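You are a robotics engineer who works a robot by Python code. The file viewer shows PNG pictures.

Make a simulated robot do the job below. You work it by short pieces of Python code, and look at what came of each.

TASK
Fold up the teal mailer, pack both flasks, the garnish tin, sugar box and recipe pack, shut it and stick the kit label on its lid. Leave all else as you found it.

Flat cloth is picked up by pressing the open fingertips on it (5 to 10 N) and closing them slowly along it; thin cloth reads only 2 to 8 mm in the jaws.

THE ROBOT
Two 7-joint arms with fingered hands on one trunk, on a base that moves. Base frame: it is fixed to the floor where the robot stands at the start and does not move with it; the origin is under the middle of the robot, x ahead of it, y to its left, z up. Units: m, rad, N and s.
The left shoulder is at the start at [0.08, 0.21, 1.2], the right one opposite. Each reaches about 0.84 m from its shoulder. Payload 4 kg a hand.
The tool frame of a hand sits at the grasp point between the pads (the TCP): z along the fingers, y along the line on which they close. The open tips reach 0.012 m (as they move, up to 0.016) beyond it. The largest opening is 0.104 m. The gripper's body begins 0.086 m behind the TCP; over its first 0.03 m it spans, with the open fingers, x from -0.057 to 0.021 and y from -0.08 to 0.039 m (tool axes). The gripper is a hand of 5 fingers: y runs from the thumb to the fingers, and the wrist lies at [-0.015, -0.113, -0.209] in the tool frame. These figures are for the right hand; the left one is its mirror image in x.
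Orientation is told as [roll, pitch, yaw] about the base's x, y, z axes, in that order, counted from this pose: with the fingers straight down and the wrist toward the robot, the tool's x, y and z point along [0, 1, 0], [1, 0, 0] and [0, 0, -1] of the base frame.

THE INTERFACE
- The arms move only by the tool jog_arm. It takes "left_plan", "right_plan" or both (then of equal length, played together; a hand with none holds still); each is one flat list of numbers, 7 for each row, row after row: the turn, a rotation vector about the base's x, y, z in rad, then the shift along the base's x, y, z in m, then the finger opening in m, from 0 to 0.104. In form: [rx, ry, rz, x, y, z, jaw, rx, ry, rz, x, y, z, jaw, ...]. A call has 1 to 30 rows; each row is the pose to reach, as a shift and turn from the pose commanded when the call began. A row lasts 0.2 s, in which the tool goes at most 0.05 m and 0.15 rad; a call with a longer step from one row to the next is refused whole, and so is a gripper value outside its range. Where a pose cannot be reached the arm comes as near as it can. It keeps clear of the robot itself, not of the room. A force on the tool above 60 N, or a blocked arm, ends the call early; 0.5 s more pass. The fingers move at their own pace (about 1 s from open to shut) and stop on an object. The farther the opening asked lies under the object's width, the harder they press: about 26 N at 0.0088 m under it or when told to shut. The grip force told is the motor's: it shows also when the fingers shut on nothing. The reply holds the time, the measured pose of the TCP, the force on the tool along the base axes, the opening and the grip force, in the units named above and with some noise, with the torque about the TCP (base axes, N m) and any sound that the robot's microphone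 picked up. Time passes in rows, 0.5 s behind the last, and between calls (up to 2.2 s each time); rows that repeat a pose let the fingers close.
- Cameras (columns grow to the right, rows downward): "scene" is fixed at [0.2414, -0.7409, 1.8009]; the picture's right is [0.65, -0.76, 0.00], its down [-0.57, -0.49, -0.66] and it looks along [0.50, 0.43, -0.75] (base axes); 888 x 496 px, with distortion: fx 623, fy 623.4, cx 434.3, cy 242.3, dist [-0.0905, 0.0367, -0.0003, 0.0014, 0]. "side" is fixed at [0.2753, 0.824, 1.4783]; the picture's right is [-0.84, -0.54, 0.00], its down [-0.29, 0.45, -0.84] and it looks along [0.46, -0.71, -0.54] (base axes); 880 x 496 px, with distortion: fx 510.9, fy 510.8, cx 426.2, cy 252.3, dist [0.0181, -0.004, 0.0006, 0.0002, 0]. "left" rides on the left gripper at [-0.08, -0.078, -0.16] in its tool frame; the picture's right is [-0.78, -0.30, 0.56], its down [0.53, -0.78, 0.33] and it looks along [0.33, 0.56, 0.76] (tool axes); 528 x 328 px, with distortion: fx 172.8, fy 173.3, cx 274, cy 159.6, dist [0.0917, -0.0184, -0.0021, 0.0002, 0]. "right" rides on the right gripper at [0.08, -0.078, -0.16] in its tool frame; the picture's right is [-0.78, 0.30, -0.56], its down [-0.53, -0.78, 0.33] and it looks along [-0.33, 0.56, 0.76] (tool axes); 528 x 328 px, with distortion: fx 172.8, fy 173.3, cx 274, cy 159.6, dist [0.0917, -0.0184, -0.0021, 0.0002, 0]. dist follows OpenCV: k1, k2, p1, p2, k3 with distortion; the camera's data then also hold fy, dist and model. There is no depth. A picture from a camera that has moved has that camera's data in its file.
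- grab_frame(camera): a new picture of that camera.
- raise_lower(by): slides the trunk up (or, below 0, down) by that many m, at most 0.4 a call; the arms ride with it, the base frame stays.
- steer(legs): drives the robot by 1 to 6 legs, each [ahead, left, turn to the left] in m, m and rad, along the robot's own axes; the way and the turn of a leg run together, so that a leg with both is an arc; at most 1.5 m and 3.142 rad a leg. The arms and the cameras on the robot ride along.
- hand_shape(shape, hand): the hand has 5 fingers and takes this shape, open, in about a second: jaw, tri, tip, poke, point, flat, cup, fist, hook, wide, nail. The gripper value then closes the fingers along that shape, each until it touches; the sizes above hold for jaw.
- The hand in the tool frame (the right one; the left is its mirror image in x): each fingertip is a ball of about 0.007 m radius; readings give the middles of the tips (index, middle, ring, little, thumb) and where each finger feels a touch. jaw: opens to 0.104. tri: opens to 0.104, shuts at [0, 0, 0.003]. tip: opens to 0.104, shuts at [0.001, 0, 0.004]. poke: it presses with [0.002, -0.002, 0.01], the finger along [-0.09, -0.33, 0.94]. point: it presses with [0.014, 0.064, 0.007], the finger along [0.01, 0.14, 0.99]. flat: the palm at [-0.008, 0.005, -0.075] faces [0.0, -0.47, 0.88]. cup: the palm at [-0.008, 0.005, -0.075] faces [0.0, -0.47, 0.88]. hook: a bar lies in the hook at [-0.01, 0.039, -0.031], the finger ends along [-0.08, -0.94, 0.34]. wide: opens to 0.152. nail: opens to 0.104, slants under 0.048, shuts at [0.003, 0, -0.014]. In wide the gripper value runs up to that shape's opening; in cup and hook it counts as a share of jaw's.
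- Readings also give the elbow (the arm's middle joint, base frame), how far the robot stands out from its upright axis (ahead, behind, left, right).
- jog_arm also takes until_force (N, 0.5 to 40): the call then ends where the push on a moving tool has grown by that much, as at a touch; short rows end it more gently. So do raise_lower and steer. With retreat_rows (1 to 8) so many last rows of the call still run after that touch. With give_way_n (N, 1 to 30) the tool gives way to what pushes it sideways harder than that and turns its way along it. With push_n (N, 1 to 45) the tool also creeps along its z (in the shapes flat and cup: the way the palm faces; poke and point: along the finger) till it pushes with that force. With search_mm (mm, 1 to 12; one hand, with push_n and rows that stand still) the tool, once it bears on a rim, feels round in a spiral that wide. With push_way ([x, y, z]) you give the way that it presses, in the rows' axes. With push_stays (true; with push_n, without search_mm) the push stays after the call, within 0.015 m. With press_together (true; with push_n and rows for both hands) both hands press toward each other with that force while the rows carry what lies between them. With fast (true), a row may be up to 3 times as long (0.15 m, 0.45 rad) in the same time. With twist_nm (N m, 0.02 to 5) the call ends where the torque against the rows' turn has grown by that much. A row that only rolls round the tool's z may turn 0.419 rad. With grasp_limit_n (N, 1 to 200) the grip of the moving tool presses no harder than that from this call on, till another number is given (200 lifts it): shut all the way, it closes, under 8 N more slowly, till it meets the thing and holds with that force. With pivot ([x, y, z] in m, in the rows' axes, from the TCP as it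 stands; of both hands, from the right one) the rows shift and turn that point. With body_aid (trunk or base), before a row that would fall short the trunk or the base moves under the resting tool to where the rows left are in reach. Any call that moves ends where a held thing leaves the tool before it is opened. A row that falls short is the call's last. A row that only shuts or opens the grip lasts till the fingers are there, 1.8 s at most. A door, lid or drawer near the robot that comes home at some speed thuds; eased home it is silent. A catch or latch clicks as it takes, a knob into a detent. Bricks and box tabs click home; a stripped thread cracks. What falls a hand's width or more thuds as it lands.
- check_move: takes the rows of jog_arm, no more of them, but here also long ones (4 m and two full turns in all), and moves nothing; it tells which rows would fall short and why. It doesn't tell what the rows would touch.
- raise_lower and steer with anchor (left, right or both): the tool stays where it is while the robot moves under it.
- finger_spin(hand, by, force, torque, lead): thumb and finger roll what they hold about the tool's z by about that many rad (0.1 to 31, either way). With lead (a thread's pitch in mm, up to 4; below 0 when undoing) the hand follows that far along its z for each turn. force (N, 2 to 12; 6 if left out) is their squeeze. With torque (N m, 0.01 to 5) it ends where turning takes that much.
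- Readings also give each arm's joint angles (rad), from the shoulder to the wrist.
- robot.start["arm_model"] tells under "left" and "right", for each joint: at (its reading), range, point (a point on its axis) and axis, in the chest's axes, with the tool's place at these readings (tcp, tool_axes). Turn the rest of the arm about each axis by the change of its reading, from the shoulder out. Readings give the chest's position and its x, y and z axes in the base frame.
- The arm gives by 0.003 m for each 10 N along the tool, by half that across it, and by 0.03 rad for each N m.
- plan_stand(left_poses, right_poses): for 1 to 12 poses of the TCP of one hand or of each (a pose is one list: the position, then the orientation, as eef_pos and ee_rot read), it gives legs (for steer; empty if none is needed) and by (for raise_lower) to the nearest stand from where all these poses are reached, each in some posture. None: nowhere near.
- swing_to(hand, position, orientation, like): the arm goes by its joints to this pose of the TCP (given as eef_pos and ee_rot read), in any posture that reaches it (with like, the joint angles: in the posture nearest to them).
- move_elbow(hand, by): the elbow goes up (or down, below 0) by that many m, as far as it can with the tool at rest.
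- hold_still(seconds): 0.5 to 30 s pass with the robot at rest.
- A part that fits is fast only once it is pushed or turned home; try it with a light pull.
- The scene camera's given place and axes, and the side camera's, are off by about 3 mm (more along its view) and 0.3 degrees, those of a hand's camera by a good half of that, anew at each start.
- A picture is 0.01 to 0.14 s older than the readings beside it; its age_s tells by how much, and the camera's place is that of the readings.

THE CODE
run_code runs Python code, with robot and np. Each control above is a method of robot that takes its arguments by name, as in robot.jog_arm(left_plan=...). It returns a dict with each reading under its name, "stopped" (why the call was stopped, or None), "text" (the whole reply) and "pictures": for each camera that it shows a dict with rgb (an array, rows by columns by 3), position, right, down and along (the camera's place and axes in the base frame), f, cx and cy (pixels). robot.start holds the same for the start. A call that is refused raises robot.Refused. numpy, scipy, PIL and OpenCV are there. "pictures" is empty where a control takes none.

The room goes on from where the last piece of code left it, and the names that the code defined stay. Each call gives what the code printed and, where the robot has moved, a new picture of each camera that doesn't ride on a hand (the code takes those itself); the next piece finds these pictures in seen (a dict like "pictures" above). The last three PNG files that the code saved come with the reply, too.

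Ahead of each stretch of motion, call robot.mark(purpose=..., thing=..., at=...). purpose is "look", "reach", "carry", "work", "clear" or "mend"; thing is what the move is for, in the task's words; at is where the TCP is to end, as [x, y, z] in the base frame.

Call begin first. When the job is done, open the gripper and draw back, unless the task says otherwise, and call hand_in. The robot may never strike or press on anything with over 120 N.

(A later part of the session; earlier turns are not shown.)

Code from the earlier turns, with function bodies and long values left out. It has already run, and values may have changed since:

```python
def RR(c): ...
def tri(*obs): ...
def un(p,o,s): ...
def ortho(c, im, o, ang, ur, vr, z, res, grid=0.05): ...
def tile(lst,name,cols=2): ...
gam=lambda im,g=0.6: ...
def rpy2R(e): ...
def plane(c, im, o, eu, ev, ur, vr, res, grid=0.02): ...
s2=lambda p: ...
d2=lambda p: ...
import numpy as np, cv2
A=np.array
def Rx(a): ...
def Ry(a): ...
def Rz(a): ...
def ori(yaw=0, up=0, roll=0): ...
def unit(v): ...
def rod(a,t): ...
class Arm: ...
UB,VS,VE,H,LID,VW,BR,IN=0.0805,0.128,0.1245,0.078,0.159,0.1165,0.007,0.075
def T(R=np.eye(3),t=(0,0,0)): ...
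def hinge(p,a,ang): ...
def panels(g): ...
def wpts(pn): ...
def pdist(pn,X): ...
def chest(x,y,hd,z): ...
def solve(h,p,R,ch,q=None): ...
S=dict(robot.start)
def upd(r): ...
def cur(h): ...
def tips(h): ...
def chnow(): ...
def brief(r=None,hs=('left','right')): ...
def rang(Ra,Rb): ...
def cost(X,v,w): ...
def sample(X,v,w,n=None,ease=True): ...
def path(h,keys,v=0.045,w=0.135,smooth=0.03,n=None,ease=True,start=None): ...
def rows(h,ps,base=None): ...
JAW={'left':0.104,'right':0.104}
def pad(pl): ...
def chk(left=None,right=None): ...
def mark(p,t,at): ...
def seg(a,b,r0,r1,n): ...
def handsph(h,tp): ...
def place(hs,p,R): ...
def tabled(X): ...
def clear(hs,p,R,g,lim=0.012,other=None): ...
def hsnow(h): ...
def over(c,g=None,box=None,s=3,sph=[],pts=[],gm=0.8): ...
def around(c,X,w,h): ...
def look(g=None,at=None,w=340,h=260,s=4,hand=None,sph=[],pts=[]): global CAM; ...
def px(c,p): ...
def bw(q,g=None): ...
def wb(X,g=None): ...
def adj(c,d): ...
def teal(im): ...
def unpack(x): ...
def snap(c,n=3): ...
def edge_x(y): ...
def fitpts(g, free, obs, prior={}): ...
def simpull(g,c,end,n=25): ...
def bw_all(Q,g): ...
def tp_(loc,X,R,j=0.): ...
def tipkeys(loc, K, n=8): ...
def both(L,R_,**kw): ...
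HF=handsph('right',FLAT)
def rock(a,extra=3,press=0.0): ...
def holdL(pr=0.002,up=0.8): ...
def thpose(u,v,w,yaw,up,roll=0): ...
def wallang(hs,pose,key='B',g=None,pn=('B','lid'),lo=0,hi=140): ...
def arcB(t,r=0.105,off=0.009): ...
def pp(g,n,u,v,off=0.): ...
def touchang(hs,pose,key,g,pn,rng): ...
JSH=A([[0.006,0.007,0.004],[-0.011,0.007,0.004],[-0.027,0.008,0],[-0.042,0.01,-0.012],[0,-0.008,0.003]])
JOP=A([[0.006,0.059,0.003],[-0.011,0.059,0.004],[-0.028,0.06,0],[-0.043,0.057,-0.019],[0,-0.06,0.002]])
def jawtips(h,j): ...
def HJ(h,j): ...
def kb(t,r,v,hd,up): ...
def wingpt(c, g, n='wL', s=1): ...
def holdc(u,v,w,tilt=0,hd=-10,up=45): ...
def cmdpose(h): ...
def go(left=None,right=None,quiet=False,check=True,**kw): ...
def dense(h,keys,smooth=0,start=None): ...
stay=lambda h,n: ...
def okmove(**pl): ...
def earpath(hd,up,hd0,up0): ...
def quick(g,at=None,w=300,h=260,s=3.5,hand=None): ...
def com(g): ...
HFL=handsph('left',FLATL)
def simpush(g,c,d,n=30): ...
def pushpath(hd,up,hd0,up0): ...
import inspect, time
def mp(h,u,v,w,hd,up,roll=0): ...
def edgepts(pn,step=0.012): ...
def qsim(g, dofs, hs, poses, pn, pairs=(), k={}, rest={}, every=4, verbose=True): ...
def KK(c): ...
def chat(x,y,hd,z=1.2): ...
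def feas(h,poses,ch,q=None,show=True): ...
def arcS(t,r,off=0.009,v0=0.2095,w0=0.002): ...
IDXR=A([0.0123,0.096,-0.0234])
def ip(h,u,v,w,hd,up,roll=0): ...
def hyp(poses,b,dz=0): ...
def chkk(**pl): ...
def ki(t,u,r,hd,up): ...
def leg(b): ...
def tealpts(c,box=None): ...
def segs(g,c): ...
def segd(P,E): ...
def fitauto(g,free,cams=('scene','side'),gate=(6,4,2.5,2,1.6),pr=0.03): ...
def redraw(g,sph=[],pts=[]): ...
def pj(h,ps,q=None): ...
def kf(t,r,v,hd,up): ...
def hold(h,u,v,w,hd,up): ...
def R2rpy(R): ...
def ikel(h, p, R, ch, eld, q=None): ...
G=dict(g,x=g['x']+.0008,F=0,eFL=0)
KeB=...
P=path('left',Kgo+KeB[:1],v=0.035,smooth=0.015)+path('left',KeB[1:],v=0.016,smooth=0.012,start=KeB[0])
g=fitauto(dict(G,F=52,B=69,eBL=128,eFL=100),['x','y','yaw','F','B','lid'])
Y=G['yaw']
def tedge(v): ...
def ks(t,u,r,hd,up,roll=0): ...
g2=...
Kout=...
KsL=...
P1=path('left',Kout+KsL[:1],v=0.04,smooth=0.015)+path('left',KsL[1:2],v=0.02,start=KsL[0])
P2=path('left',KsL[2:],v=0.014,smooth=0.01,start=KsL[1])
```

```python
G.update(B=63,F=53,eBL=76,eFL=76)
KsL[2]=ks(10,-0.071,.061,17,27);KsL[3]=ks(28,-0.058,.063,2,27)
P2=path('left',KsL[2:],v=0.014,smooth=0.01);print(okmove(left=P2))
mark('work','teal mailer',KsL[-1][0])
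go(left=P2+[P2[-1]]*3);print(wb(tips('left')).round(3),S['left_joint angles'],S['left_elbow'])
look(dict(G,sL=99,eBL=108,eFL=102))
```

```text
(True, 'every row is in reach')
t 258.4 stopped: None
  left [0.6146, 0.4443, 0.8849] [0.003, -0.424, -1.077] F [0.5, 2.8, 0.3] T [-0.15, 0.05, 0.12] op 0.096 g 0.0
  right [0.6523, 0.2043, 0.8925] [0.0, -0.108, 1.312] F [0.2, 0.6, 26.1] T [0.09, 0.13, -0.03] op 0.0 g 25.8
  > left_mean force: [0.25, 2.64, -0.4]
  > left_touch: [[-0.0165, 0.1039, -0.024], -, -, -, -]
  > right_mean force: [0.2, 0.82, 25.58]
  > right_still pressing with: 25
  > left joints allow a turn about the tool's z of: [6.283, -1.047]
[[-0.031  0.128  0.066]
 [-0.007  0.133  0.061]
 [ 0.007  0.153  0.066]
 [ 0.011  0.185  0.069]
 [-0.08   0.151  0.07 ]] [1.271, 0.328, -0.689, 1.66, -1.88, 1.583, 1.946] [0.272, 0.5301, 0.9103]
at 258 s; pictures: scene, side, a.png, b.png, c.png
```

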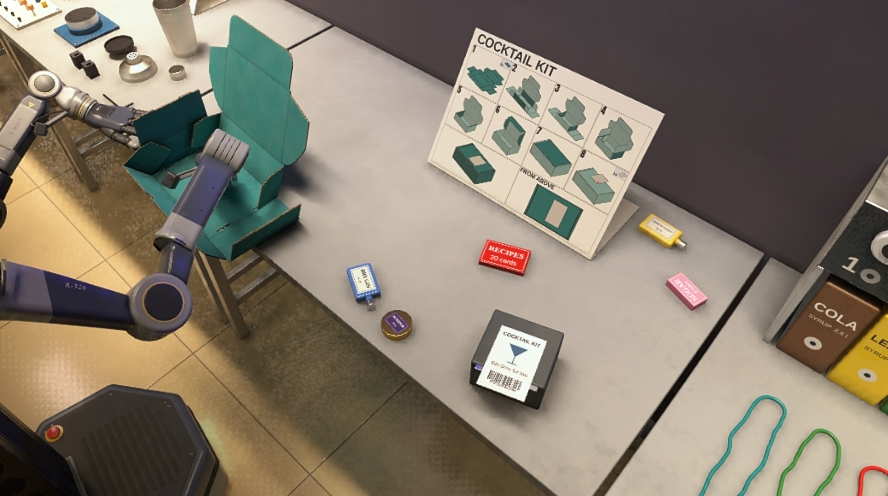

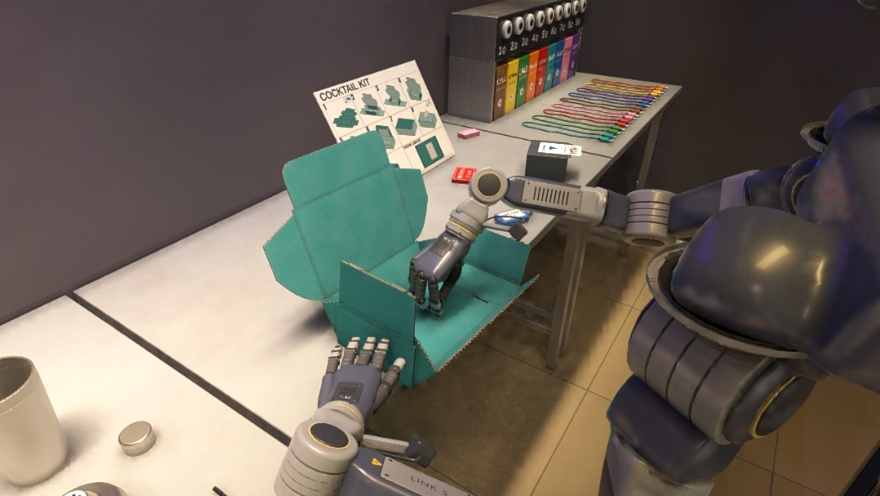

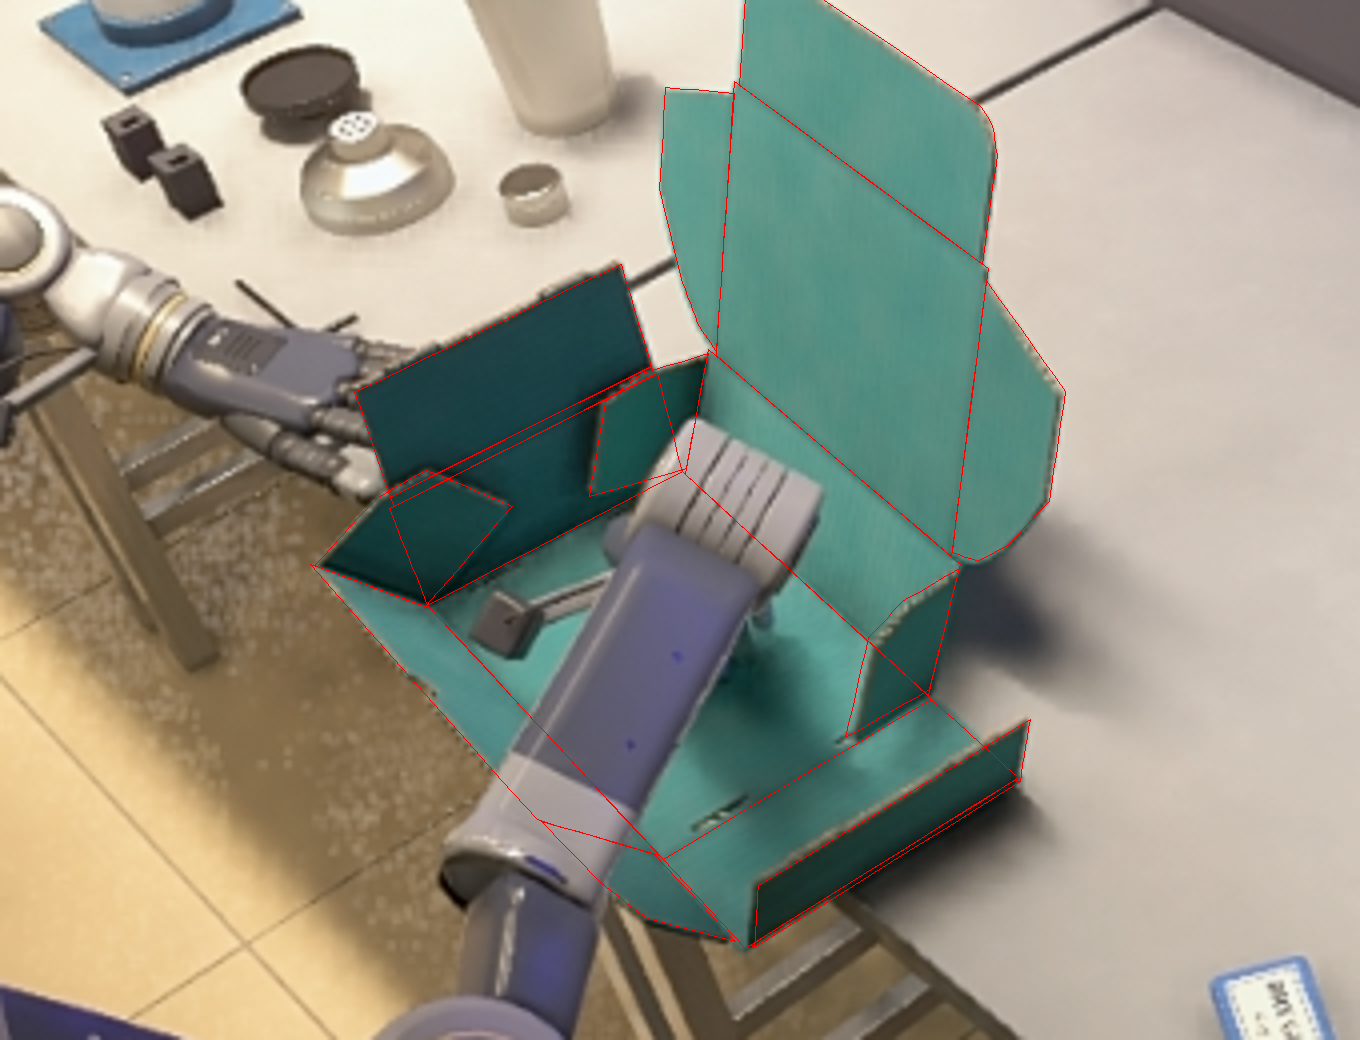

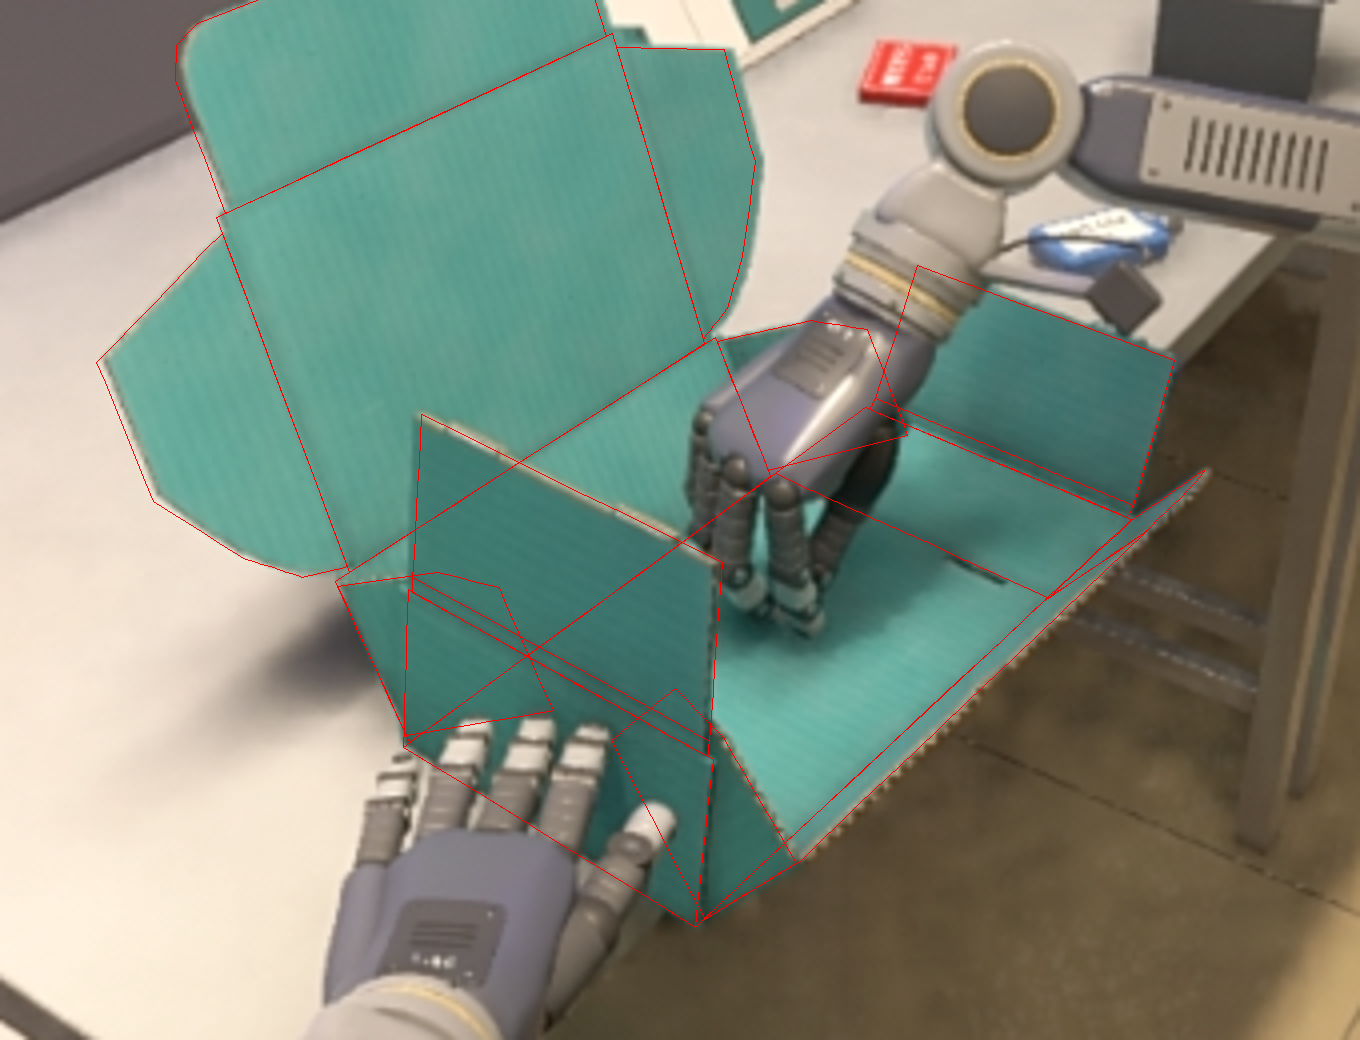

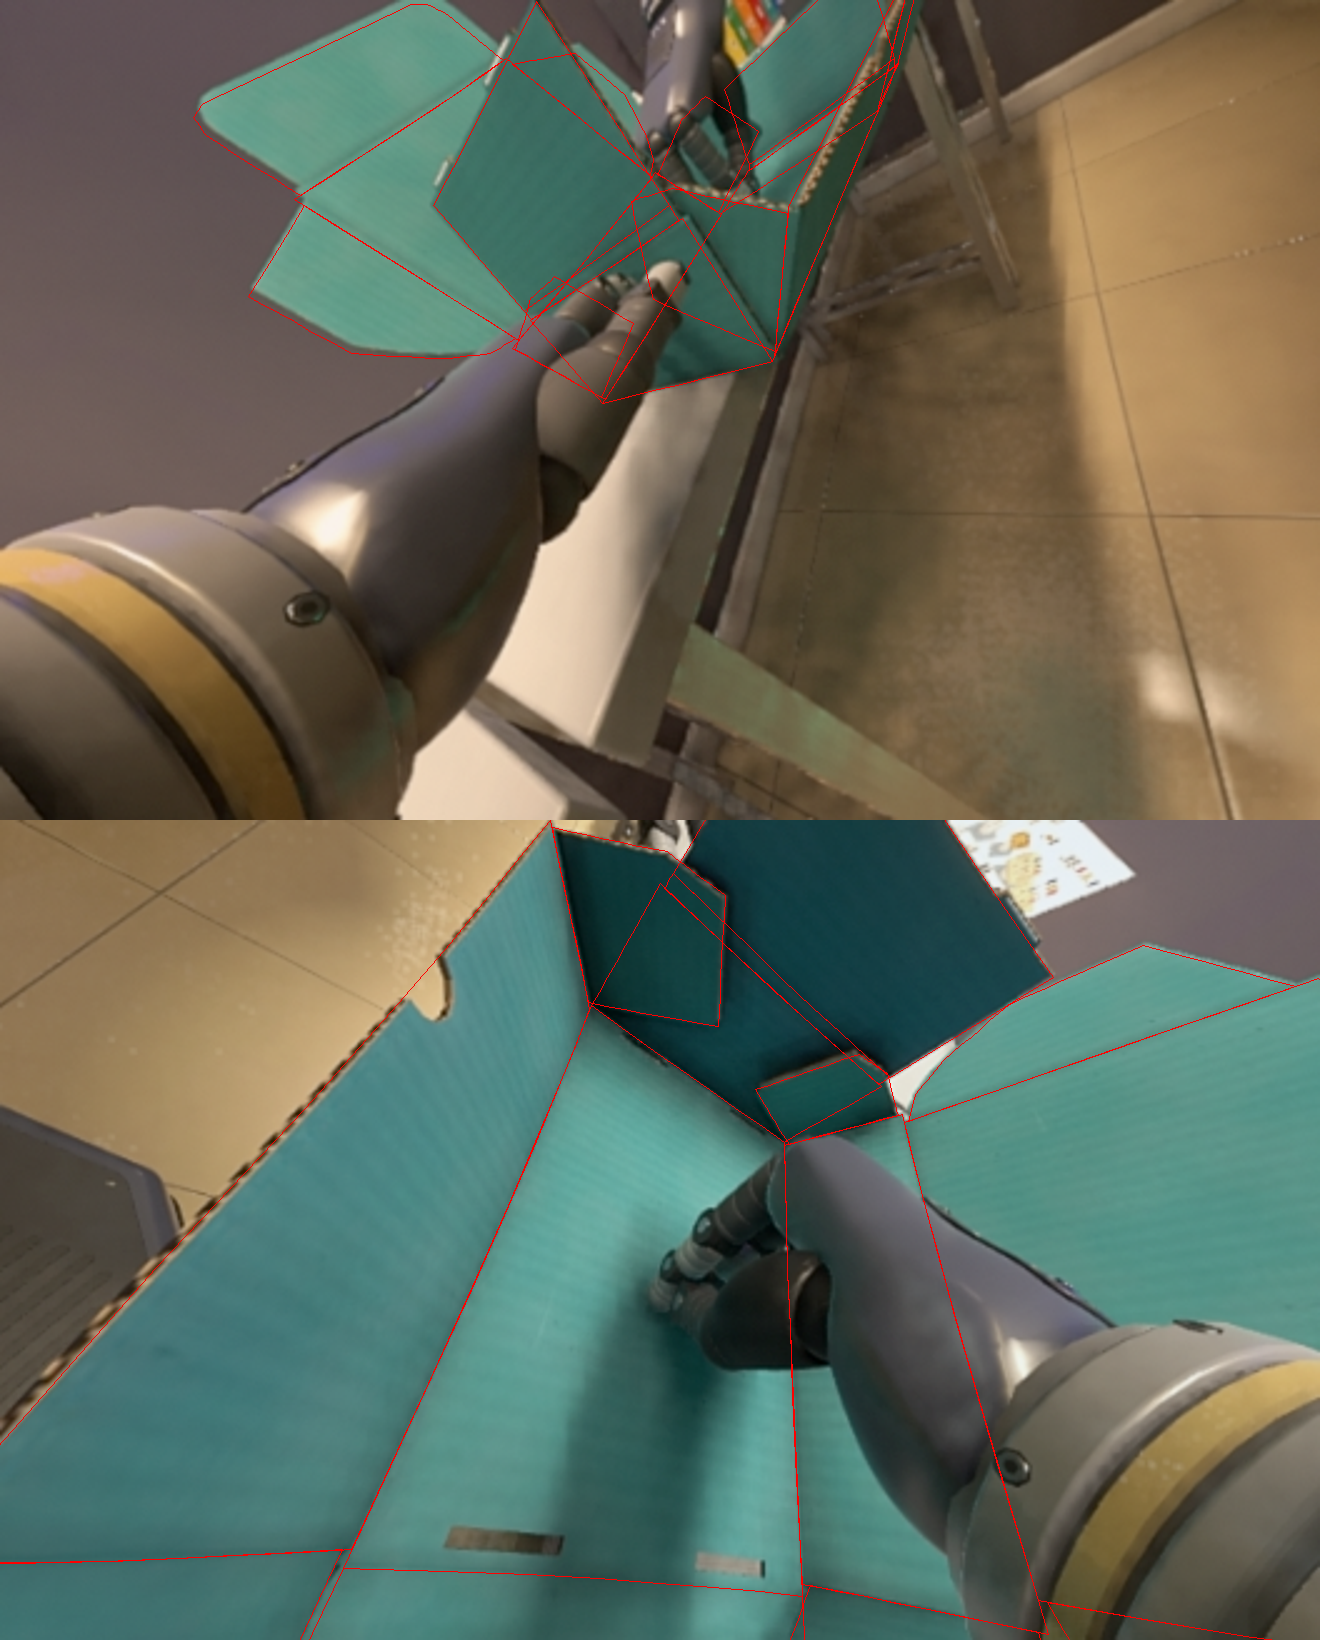

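```python
r=upd(robot.hold_still(seconds=5));print(S['left_mean force'])
Krel=[ks(75,-0.035,.064,-52,25),ks(50,-0.038,.066,-50,25),ks(32,-0.045,.07,-48,25),ip('left',-0.12,0.24,0.045,-48,22)]
G.update(sL=48)
for k in path('left',Krel[2:],v=0.015,start=Krel[1]):
    print(clear(HFL,k[0],k[1],G,0.01))
Lh=hold('left',0.0,0.0,0.0115,-72,5)
up_=[ip('left',-0.15,0.22,0.17,-52,15),hold('left',-0.04,0.08,0.2,-70,5),Lh]
print(chkk(left=Krel+up_,right=[hold('right',0.0,-0.05,0.16,80,5),hold('right',-0.15,-0.2,0.16,60,10)]*1))
```

```text
[0.43, 2.41, 0.38]
sL-idxT:3 bL-idxT:7








every row is in reach
at 263 s; pictures: scene, side
```

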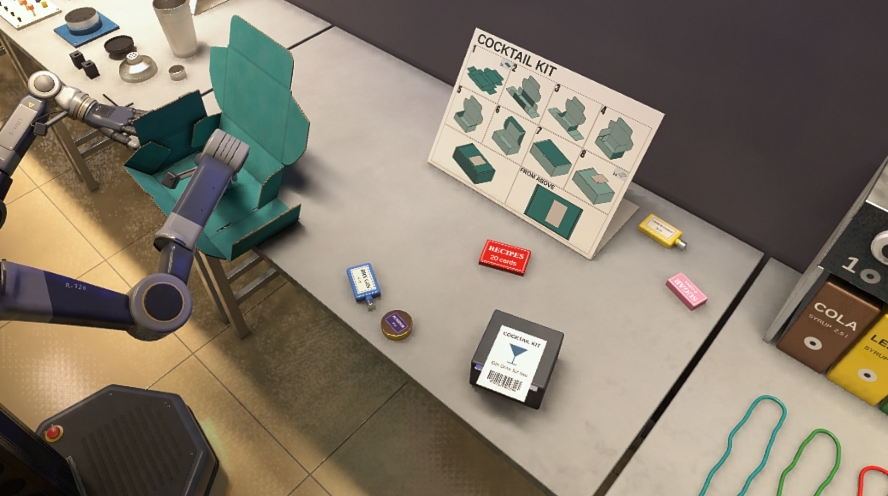

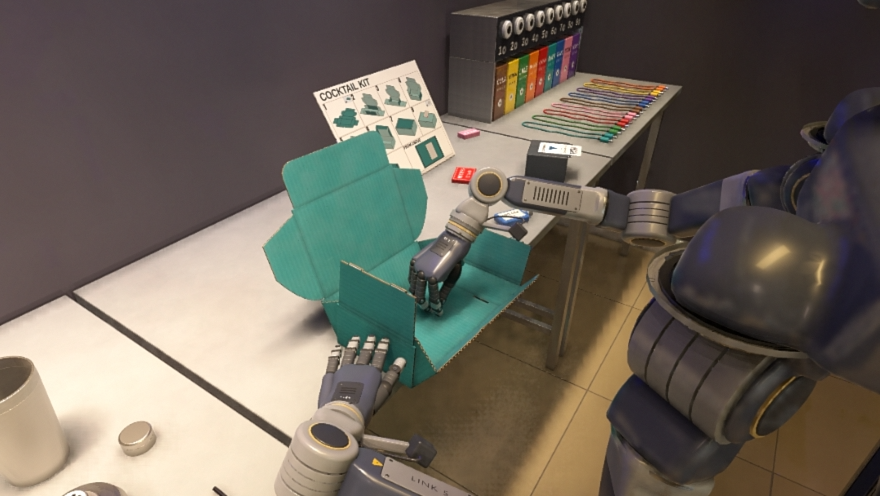

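```python
Lk=Krel+[ip('left',-0.15,0.235,0.12,-52,17),ip('left',-0.12,0.17,0.19,-58,12)]
P=path('left',Lk[:3],v=0.02,smooth=0.01,start=cmdpose('left')+(.104,))[:-1]+path('left',Lk[3:],v=0.04,smooth=0.025,start=Lk[2])
RX=place(hsnow('right'),*cur('right'))
print([c for c in (clear(HFL,k[0],k[1],G,0.012,other=RX) for k in P[6:]) if c])
mark('clear','teal mailer',Lk[-1][0])
go(left=P);r=upd(robot.hand_shape(shape='jaw',hand='left'));JAW['left']=.104
print(S['left_joint angles'],S['left_elbow'],S['right_contact_force'])
look(G)
```

```text
[]
t 266.3 stopped: None
  left [0.5276, 0.5053, 1.0289] [-0.002, -0.208, -1.11] F [1.0, -0.4, 0.4] T [0.0, 0.04, 0.0] op 0.0 g 0.1
  right [0.6522, 0.2042, 0.8925] [-0.002, -0.108, 1.312] F [0.8, 1.8, 25.8] T [0.09, 0.08, -0.03] op 0.0 g 25.5
  > right_still pressing with: 25
  > left joints allow a turn about the tool's z of: [2.618, -0.698]
[1.531, 0.785, -0.768, 1.965, -1.515, 1.855, 2.45] [0.2798, 0.6544, 0.9749] [0.6, 0.9, 25.0]
at 267 s; pictures: scene, side, a.png, b.png, c.png
```

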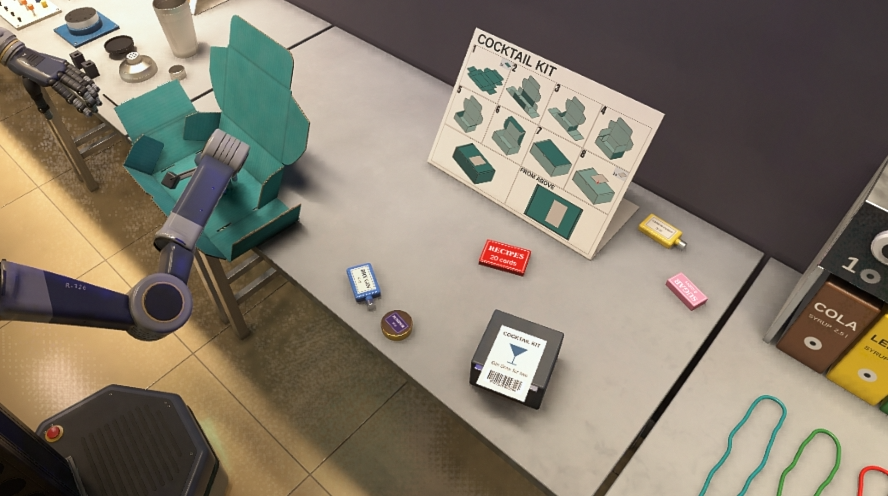

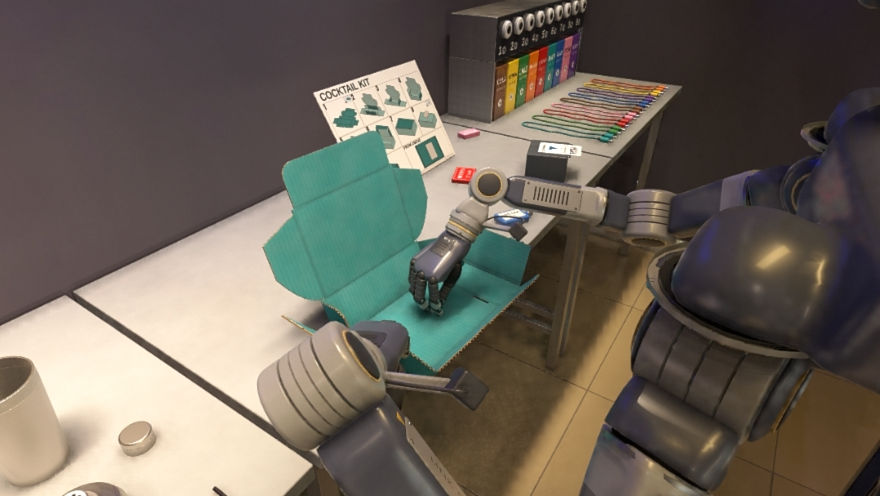

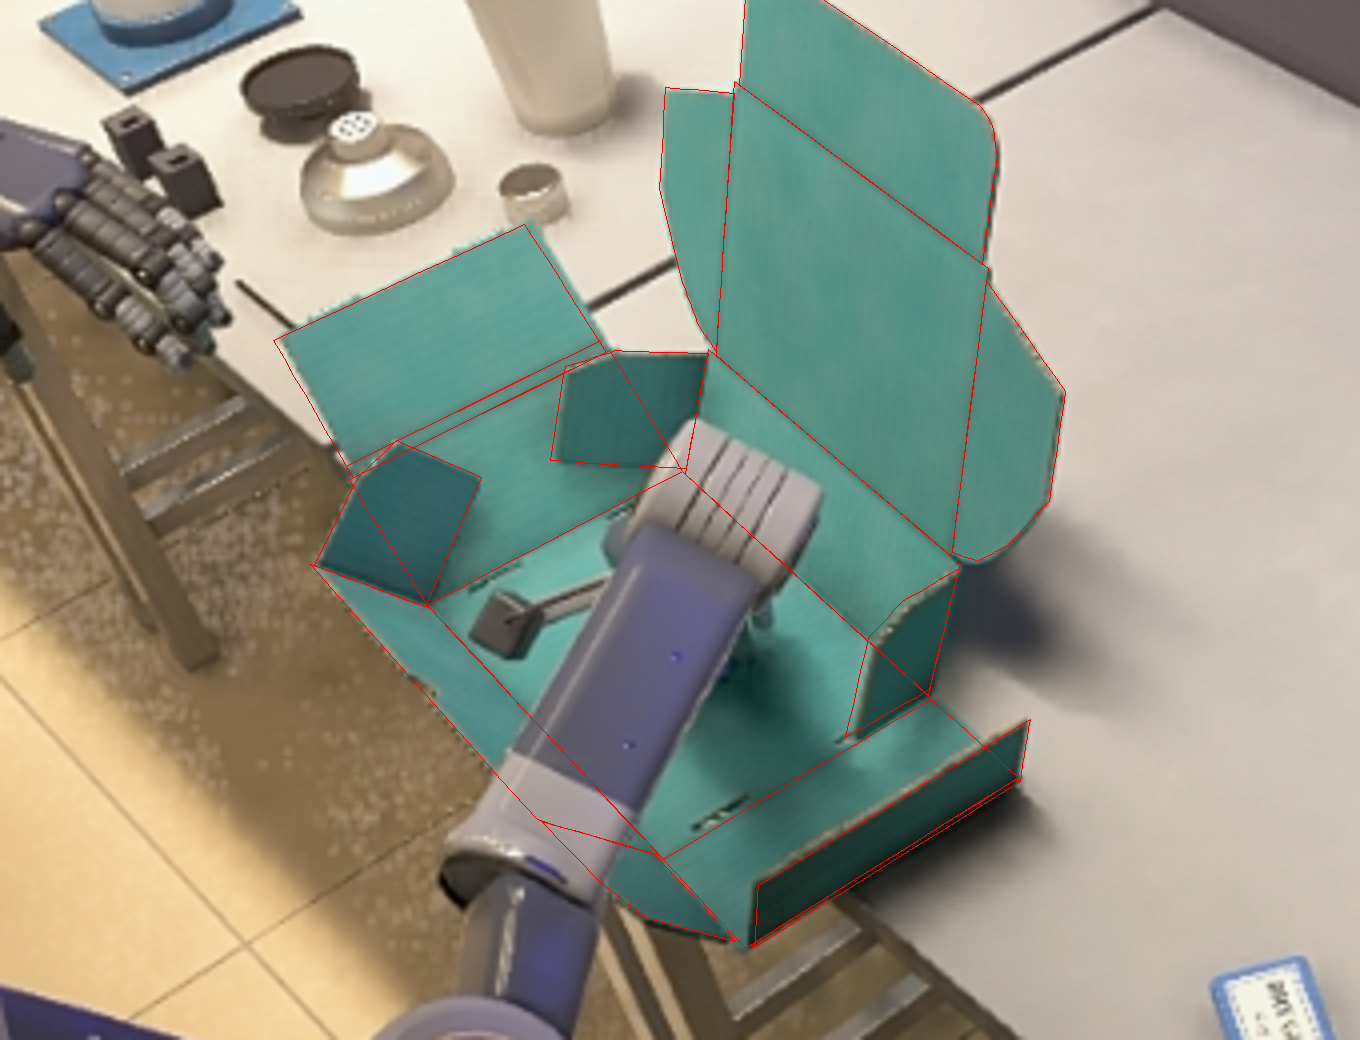

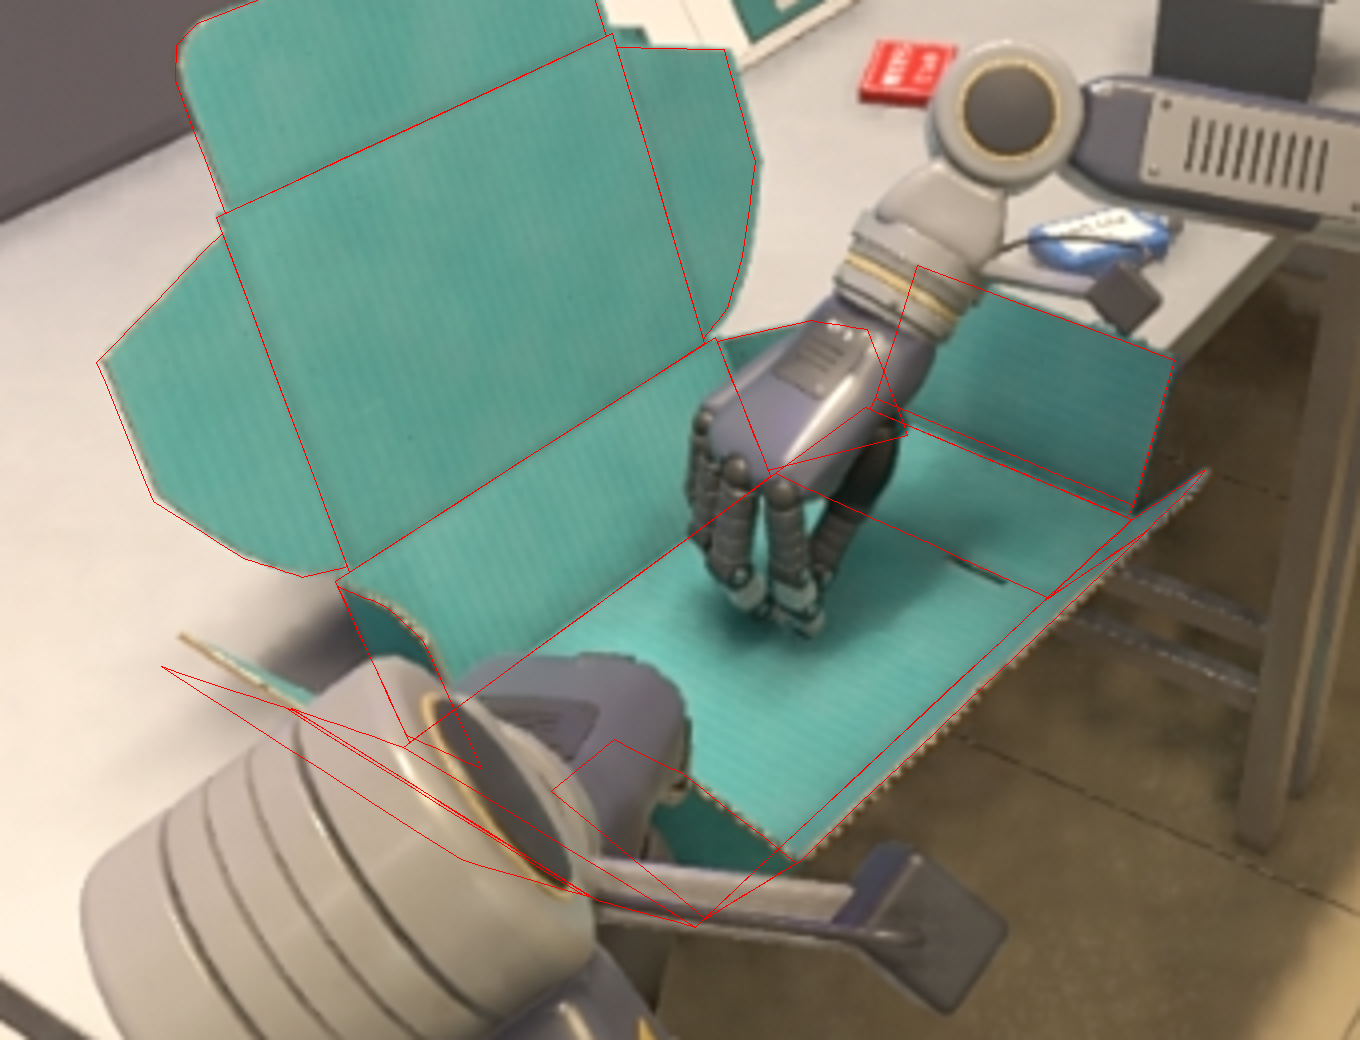

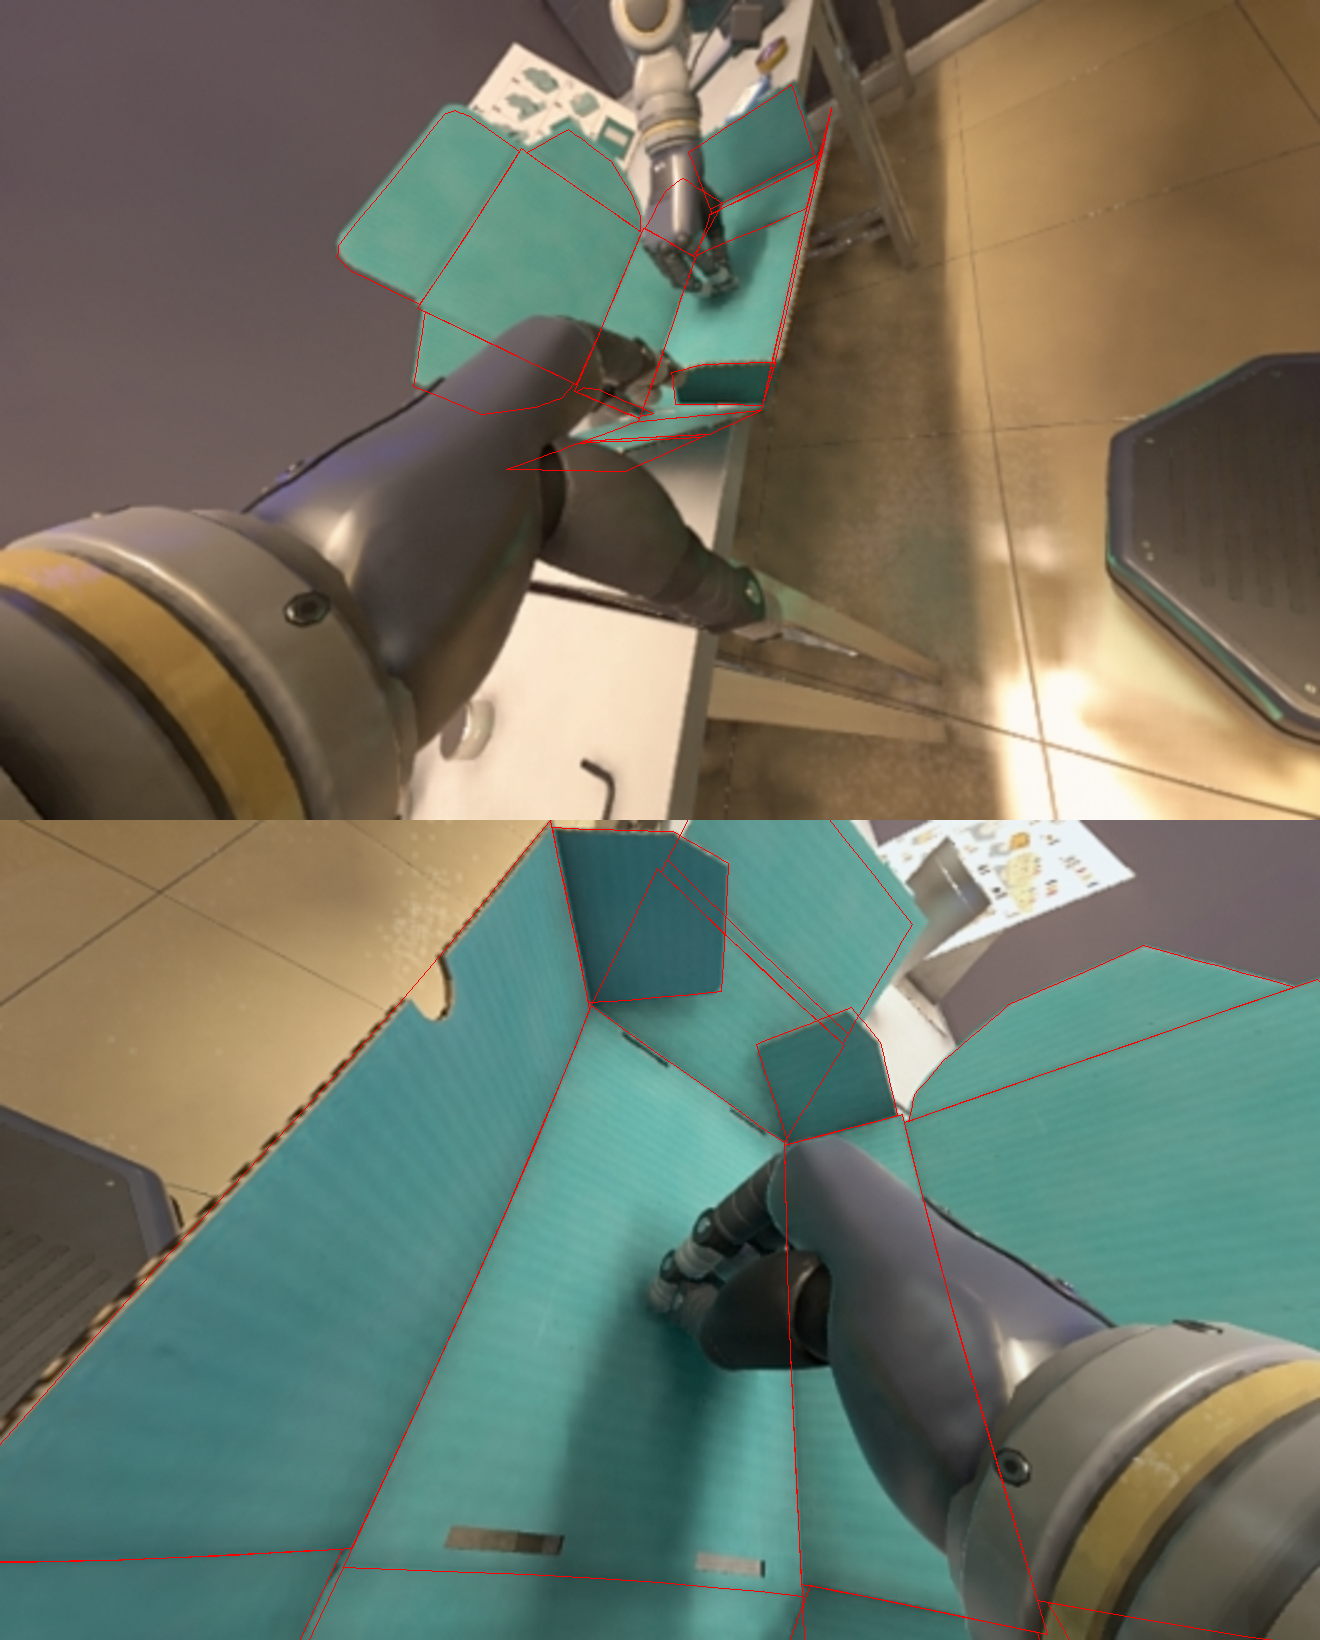

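```python
G=fitauto(dict(G,sL=53),['sL','F','B','eFL','eBL','iR','lid']);
def ke(h,pn,e,rho,r,hd,up,loc,g=None):
    s=1 if pn[-1]=='L' else -1;f=-1 if pn[1]=='F' else 1;M=panels(dict(g or G,**{pn:e}))[pn][0]
    X=M[:3,:3]@A([f*(UB+r),s*(VE+rho),-0.009])+M[:3,3];return tp_(loc*(A([-1,1,1]) if h=='left' else 1),X,ori(Y+hd,up),.104)
KeR=[ke('right','eFR',e,rho,r,hd,up,IDXR) for e,rho,r,hd,up in ((-25,.05,.035,25,20),(0,.05,.03,25,18),(30,.055,.028,30,14),(60,.057,.027,38,9),(95,.057,.027,48,3),(130,.057,.027,55,0))]
print([wb(k[0]+k[1]@IDXR).round(3).tolist() for k in KeR])
g2=qsim(G,['F','eFR','iR','eBR'],HF,path('right',KeR[1:],v=0.003,ease=False,smooth=0.01,start=KeR[0]),['F','eFR','iR','eBR','sR'],every=5,k={'eFR':.02,'eBR':.02})
Lh=hold('left',0.002,0.0,0.0115,-72,5);LX=place(HJ('left',0),*Lh[:2]);print(clear(HJ('left',0),*Lh[:2],G,0.02))
print([clear(HF,k[0],k[1],dict(G,eFR=135),0.02,other=LX) for k in KeR])
```

```text
{'sL': 54.7, 'F': 54.1, 'B': 64.5, 'eFL': 76.8, 'eBL': 78.5, 'iR': 65.0, 'lid': 6.5} inliers {'scene': (417, 663), 'side': (464, 704)}
[[-0.125, -0.166, 0.011], [-0.105, -0.174, 0.019], [-0.081, -0.177, 0.034], [-0.06, -0.161, 0.048], [-0.05, -0.128, 0.056], [-0.056, -0.095, 0.051]]
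0 {'F': 54, 'eFR': 0, 'iR': 65, 'eBR': 67} 
5 {'F': 55, 'eFR': 8, 'iR': 65, 'eBR': 67} eFR-midT:0.1
10 {'F': 55, 'eFR': 19, 'iR': 60, 'eBR': 67} eFR-midT:0.1 iR-ringT:0.2
15 {'F': 55, 'eFR': 28, 'iR': 61, 'eBR': 67} eFR-midT:0.1 iR-ringD:0.1
20 {'F': 55, 'eFR': 38, 'iR': 67, 'eBR': 67} eFR-midT:0.2 iR-ringD:77.3
25 {'F': 57, 'eFR': 48, 'iR': 73, 'eBR': 67} eFR-idxT:0.3 iR-ringP:151.6
30 {'F': 57, 'eFR': 61, 'iR': 81, 'eBR': 67} eFR-idxT:0.4 iR-ringP:242.7
35 {'F': 56, 'eFR': 77, 'iR': 96, 'eBR': 67} eFR-idxT:0.5 iR-ringP:176.1
40 {'F': 54, 'eFR': 92, 'iR': 110, 'eBR': 67} eFR-idxT:0.6 iR-ringD:150.1
45 {'F': 52, 'eFR': 110, 'iR': 129, 'eBR': 67} eFR-idxT:0.7 iR-ringD:13.0
50 {'F': 49, 'eFR': 127, 'iR': 139, 'eBR': 67} eFR-idxT:0.7 iR-litT:1.6
bot-thT:3 table-thT:6
['sR-ringT:19 iR-ringT:20', 'sR-midT:11 bR-ringT:10 iR-ringT:1', 'iR-ringD:-3', 'iR-litT:-0', '', 'F-thD:17 eFR-thT:0']
at 267 s; pictures: none, as the robot has not moved
```

```python
print(JOP,JSH,S['left_fingertips'])
THJ=JOP[4];HO=HJ('right',.104)
def th(u,v,w,hd,up,roll=0,j=.104,h='right'): return tp_(jawtips(h,j)[4],bw([u,v,w]),ori(Y+hd,up,roll),j)
KeR=[ke('right','eFR',e,rho,r,hd,up,THJ) for e,rho,r,hd,up in ((-25,.05,.04,25,70),(0,.05,.035,25,68),(30,.052,.03,30,64),(60,.055,.028,38,60),(95,.055,.027,48,56),(132,.055,.027,58,52))]
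print([wb(k[0]+k[1]@THJ).round(3).tolist() for k in KeR])
g2=qsim(G,['F','eFR','iR','eBR'],HO,path('right',KeR[1:],v=0.003,ease=False,smooth=0.01,start=KeR[0]),['F','eFR','iR','eBR','sR'],every=5,k={'eFR':.02,'eBR':.02})
Lh=hold('left',0.002,0.035,0.0115,-72,3);LX=place(HJ('left',0),*Lh[:2]);print(clear(HJ('left',0),*Lh[:2],G,0.02))
print([clear(HO,k[0],k[1],dict(G,eFR=150),0.02,other=LX) for k in KeR])
def kr(t,u,r,hd,up,roll=0): v,w=arcS(t,r,off=0.0095,v0=VS,w0=0);return th(u,-v,w,hd,up,roll)
KsR=[th(-0.12,-0.2,-0.02,18,88),th(-0.062,-0.19,-0.017,18,88),kr(10,-0.06,.061,19,87),kr(30,-0.052,.061,25,82),kr(55,-0.04,.06,35,74),kr(75,-0.032,.058,45,68),kr(90,-0.03,.055,52,64)]
g3=qsim(dict(G,eFR=70),['sR','iR','eBR','eFR','F','B'],HO,path('right',KsR[1:],v=0.003,ease=False,smooth=0.01,start=KsR[0]),['sR','iR','F','eFR'],pairs=[('eFR','sR'),('eBR','sR'),('eFR','iR'),('eBR','iR')],every=5,k={'eBR':.02,'eFR':.02},rest={'sR':0})
print([clear(HO,k[0],k[1],None,0.02,other=LX) for k in KsR]);print(clear(HJ('left',0),*Lh[:2],g3,0.03))
```

```text
[[ 0.006  0.059  0.003]
 [-0.011  0.059  0.004]
 [-0.028  0.06   0.   ]
 [-0.043  0.057 -0.019]
 [ 0.    -0.06   0.002]] [[ 0.006  0.007  0.004]
 [-0.011  0.007  0.004]
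 [-0.027  0.008  0.   ]
 [-0.042  0.01  -0.012]
 [ 0.    -0.008  0.003]] [[-0.0058, 0.0604, 0.0018], [0.011, 0.0603, 0.0042], [0.0284, 0.0631, -0.0018], [0.0447, 0.0607, -0.0224], [-0.0071, -0.0541, 0.004]]
[[-0.128, -0.166, 0.015], [-0.108, -0.174, 0.023], [-0.083, -0.174, 0.035], [-0.062, -0.16, 0.048], [-0.051, -0.129, 0.054], [-0.058, -0.094, 0.049]]
0 {'F': 54, 'eFR': 0, 'iR': 65, 'eBR': 67} 
5 {'F': 54, 'eFR': 0, 'iR': 65, 'eBR': 67} 
10 {'F': 56, 'eFR': 9, 'iR': 65, 'eBR': 67} eFR-thT:0.1
15 {'F': 58, 'eFR': 23, 'iR': 65, 'eBR': 67} eFR-thT:0.2
20 {'F': 58, 'eFR': 38, 'iR': 65, 'eBR': 67} eFR-thT:0.3
25 {'F': 58, 'eFR': 53, 'iR': 65, 'eBR': 67} eFR-thT:0.4
30 {'F': 57, 'eFR': 67, 'iR': 65, 'eBR': 67} eFR-thT:0.5
35 {'F': 56, 'eFR': 82, 'iR': 65, 'eBR': 67} eFR-thT:0.6
40 {'F': 54, 'eFR': 95, 'iR': 65, 'eBR': 67} eFR-thT:0.6
45 {'F': 52, 'eFR': 108, 'iR': 65, 'eBR': 67} eFR-thT:0.7
50 {'F': 50, 'eFR': 121, 'iR': 65, 'eBR': 67} eFR-thT:0.8
54 {'F': 49, 'eFR': 130, 'iR': 65, 'eBR': 67} eFR-thT:0.8
bot-thT:3 table-thT:6
['', '', '', '', '', 'eFR-thT:17']
0 {'sR': 0, 'iR': 65, 'eBR': 67, 'eFR': 70, 'F': 54, 'B': 65} 
5 {'sR': 0, 'iR': 65, 'eBR': 67, 'eFR': 70, 'F': 54, 'B': 65} 
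10 {'sR': 0, 'iR': 65, 'eBR': 67, 'eFR': 70, 'F': 54, 'B': 65} 
15 {'sR': 0, 'iR': 65, 'eBR': 67, 'eFR': 70, 'F': 54, 'B': 65} 
20 {'sR': 1, 'iR': 65, 'eBR': 67, 'eFR': 70, 'F': 54, 'B': 65} sR-thD:0.0
25 {'sR': 14, 'iR': 65, 'eBR': 67, 'eFR': 70, 'F': 54, 'B': 65} sR-thP:0.4
30 {'sR': 27, 'iR': 67, 'eBR': 67, 'eFR': 70, 'F': 54, 'B': 65} sR-thP:0.8
35 {'sR': 36, 'iR': 52, 'eBR': 67, 'eFR': 70, 'F': 54, 'B': 65} sR-thP:12.0 iR-idxP:25.2
40 {'sR': 44, 'iR': 39, 'eBR': 67, 'eFR': 70, 'F': 54, 'B': 65} sR-thT:24.4 iR-midP:38.6
45 {'sR': 56, 'iR': 13, 'eBR': 72, 'eFR': 70, 'F': 54, 'B': 64} sR-thT:7.0 iR-midP:13.4 eBR|sR:0.0
50 {'sR': 67, 'iR': -7, 'eBR': 78, 'eFR': 75, 'F': 53, 'B': 64} sR-thT:1.2 iR-palm:59.8 eFR|sR:0.0 eBR|sR:0.1
55 {'sR': 87, 'iR': -27, 'eBR': 88, 'eFR': 88, 'F': 54, 'B': 64} iR-palm:10.5 eFR|sR:0.1 eBR|sR:0.1
60 {'sR': 91, 'iR': -26, 'eBR': 91, 'eFR': 91, 'F': 54, 'B': 65} iR-palm:11.5 eFR|sR:0.1 eBR|sR:0.1
['', '', '', '', '', '', '']
bot-thT:3 table-thT:6
at 267 s; pictures: none, as the robot has not moved
```

```python
KsR=[th(-0.125,-0.195,-0.02,15,88,42),th(-0.06,-0.188,-0.018,15,88,42),kr(10,-0.058,.06,16,87,42),kr(30,-0.052,.06,20,82,40),kr(55,-0.045,.059,26,76,36),kr(75,-0.04,.057,30,70,33),kr(90,-0.04,.055,33,66,30)]
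g3=qsim(dict(G,eFR=70),['sR','iR','eBR','eFR','F','B'],HO,path('right',KsR[1:],v=0.003,ease=False,smooth=0.01,start=KsR[0]),['sR','iR','F','eFR'],pairs=[('eFR','sR'),('eBR','sR'),('eFR','iR'),('eBR','iR')],every=5,k={'eBR':.02,'eFR':.02},rest={'sR':0})
print([clear(HO,k[0],k[1],None,0.02,other=LX) for k in KsR]);print(clear(HJ('left',0),*Lh[:2],g3,0.03),clear(HO,*KsR[1][:2],G,0.02))
p,R=cmdpose('right')
Rout=[(p+[0,0,0.05],R,0.),hold('right',-0.02,-0.07,0.14,72,10),th(-0.14,-0.18,0.12,45,40),th(-0.16,-0.17,0.04,28,66)]
Rout[1]=Rout[1][:2]+(0.02,)
Kmid=[ke('right','eFR',80,.055,.027,45,58,THJ),th(-0.075,-0.19,0.055,32,66,15),th(-0.13,-0.195,0.03,20,80,35)]
Lin=[hold('left',-0.03,0.10,0.17,-68,6),hold('left',0.002,0.04,0.08,-72,3),Lh]
print(chkk(right=Rout+KeR+Kmid+KsR,left=Lin[:1]*3+Lin))
```

```text
0 {'sR': 0, 'iR': 65, 'eBR': 67, 'eFR': 70, 'F': 54, 'B': 65} 
5 {'sR': 0, 'iR': 65, 'eBR': 67, 'eFR': 70, 'F': 54, 'B': 65} 
10 {'sR': 0, 'iR': 65, 'eBR': 67, 'eFR': 70, 'F': 54, 'B': 65} 
15 {'sR': 0, 'iR': 65, 'eBR': 67, 'eFR': 70, 'F': 54, 'B': 65} 
20 {'sR': 0, 'iR': 65, 'eBR': 67, 'eFR': 70, 'F': 54, 'B': 65} 
25 {'sR': 8, 'iR': 65, 'eBR': 67, 'eFR': 70, 'F': 54, 'B': 65} sR-thP:0.2
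30 {'sR': 19, 'iR': 65, 'eBR': 67, 'eFR': 70, 'F': 54, 'B': 65} sR-thP:0.5
35 {'sR': 29, 'iR': 65, 'eBR': 67, 'eFR': 70, 'F': 54, 'B': 65} sR-thP:0.7
40 {'sR': 40, 'iR': 65, 'eBR': 67, 'eFR': 70, 'F': 54, 'B': 65} sR-thT:1.2
45 {'sR': 50, 'iR': 65, 'eBR': 68, 'eFR': 70, 'F': 54, 'B': 64} sR-thT:1.5 eBR|sR:0.0
50 {'sR': 60, 'iR': 65, 'eBR': 74, 'eFR': 70, 'F': 54, 'B': 64} sR-thT:1.9 eBR|sR:0.0
55 {'sR': 70, 'iR': 62, 'eBR': 80, 'eFR': 80, 'F': 55, 'B': 64} sR-thT:2.3 eBR|sR:0.1 eFR|iR:0.1
60 {'sR': 81, 'iR': 59, 'eBR': 86, 'eFR': 92, 'F': 56, 'B': 66} sR-thT:2.9 eFR|iR:0.2 eBR|iR:0.1
64 {'sR': 89, 'iR': 55, 'eBR': 97, 'eFR': 100, 'F': 57, 'B': 68} sR-thT:3.6 eFR|iR:0.3 eBR|iR:0.4
['', '', '', '', '', '', '']
bot-thT:3 table-thT:6 eFR-thP:7 sR-thP:6 bR-thP:9 iR-idxD:6
every row is in reach
at 267 s; pictures: scene, side
```

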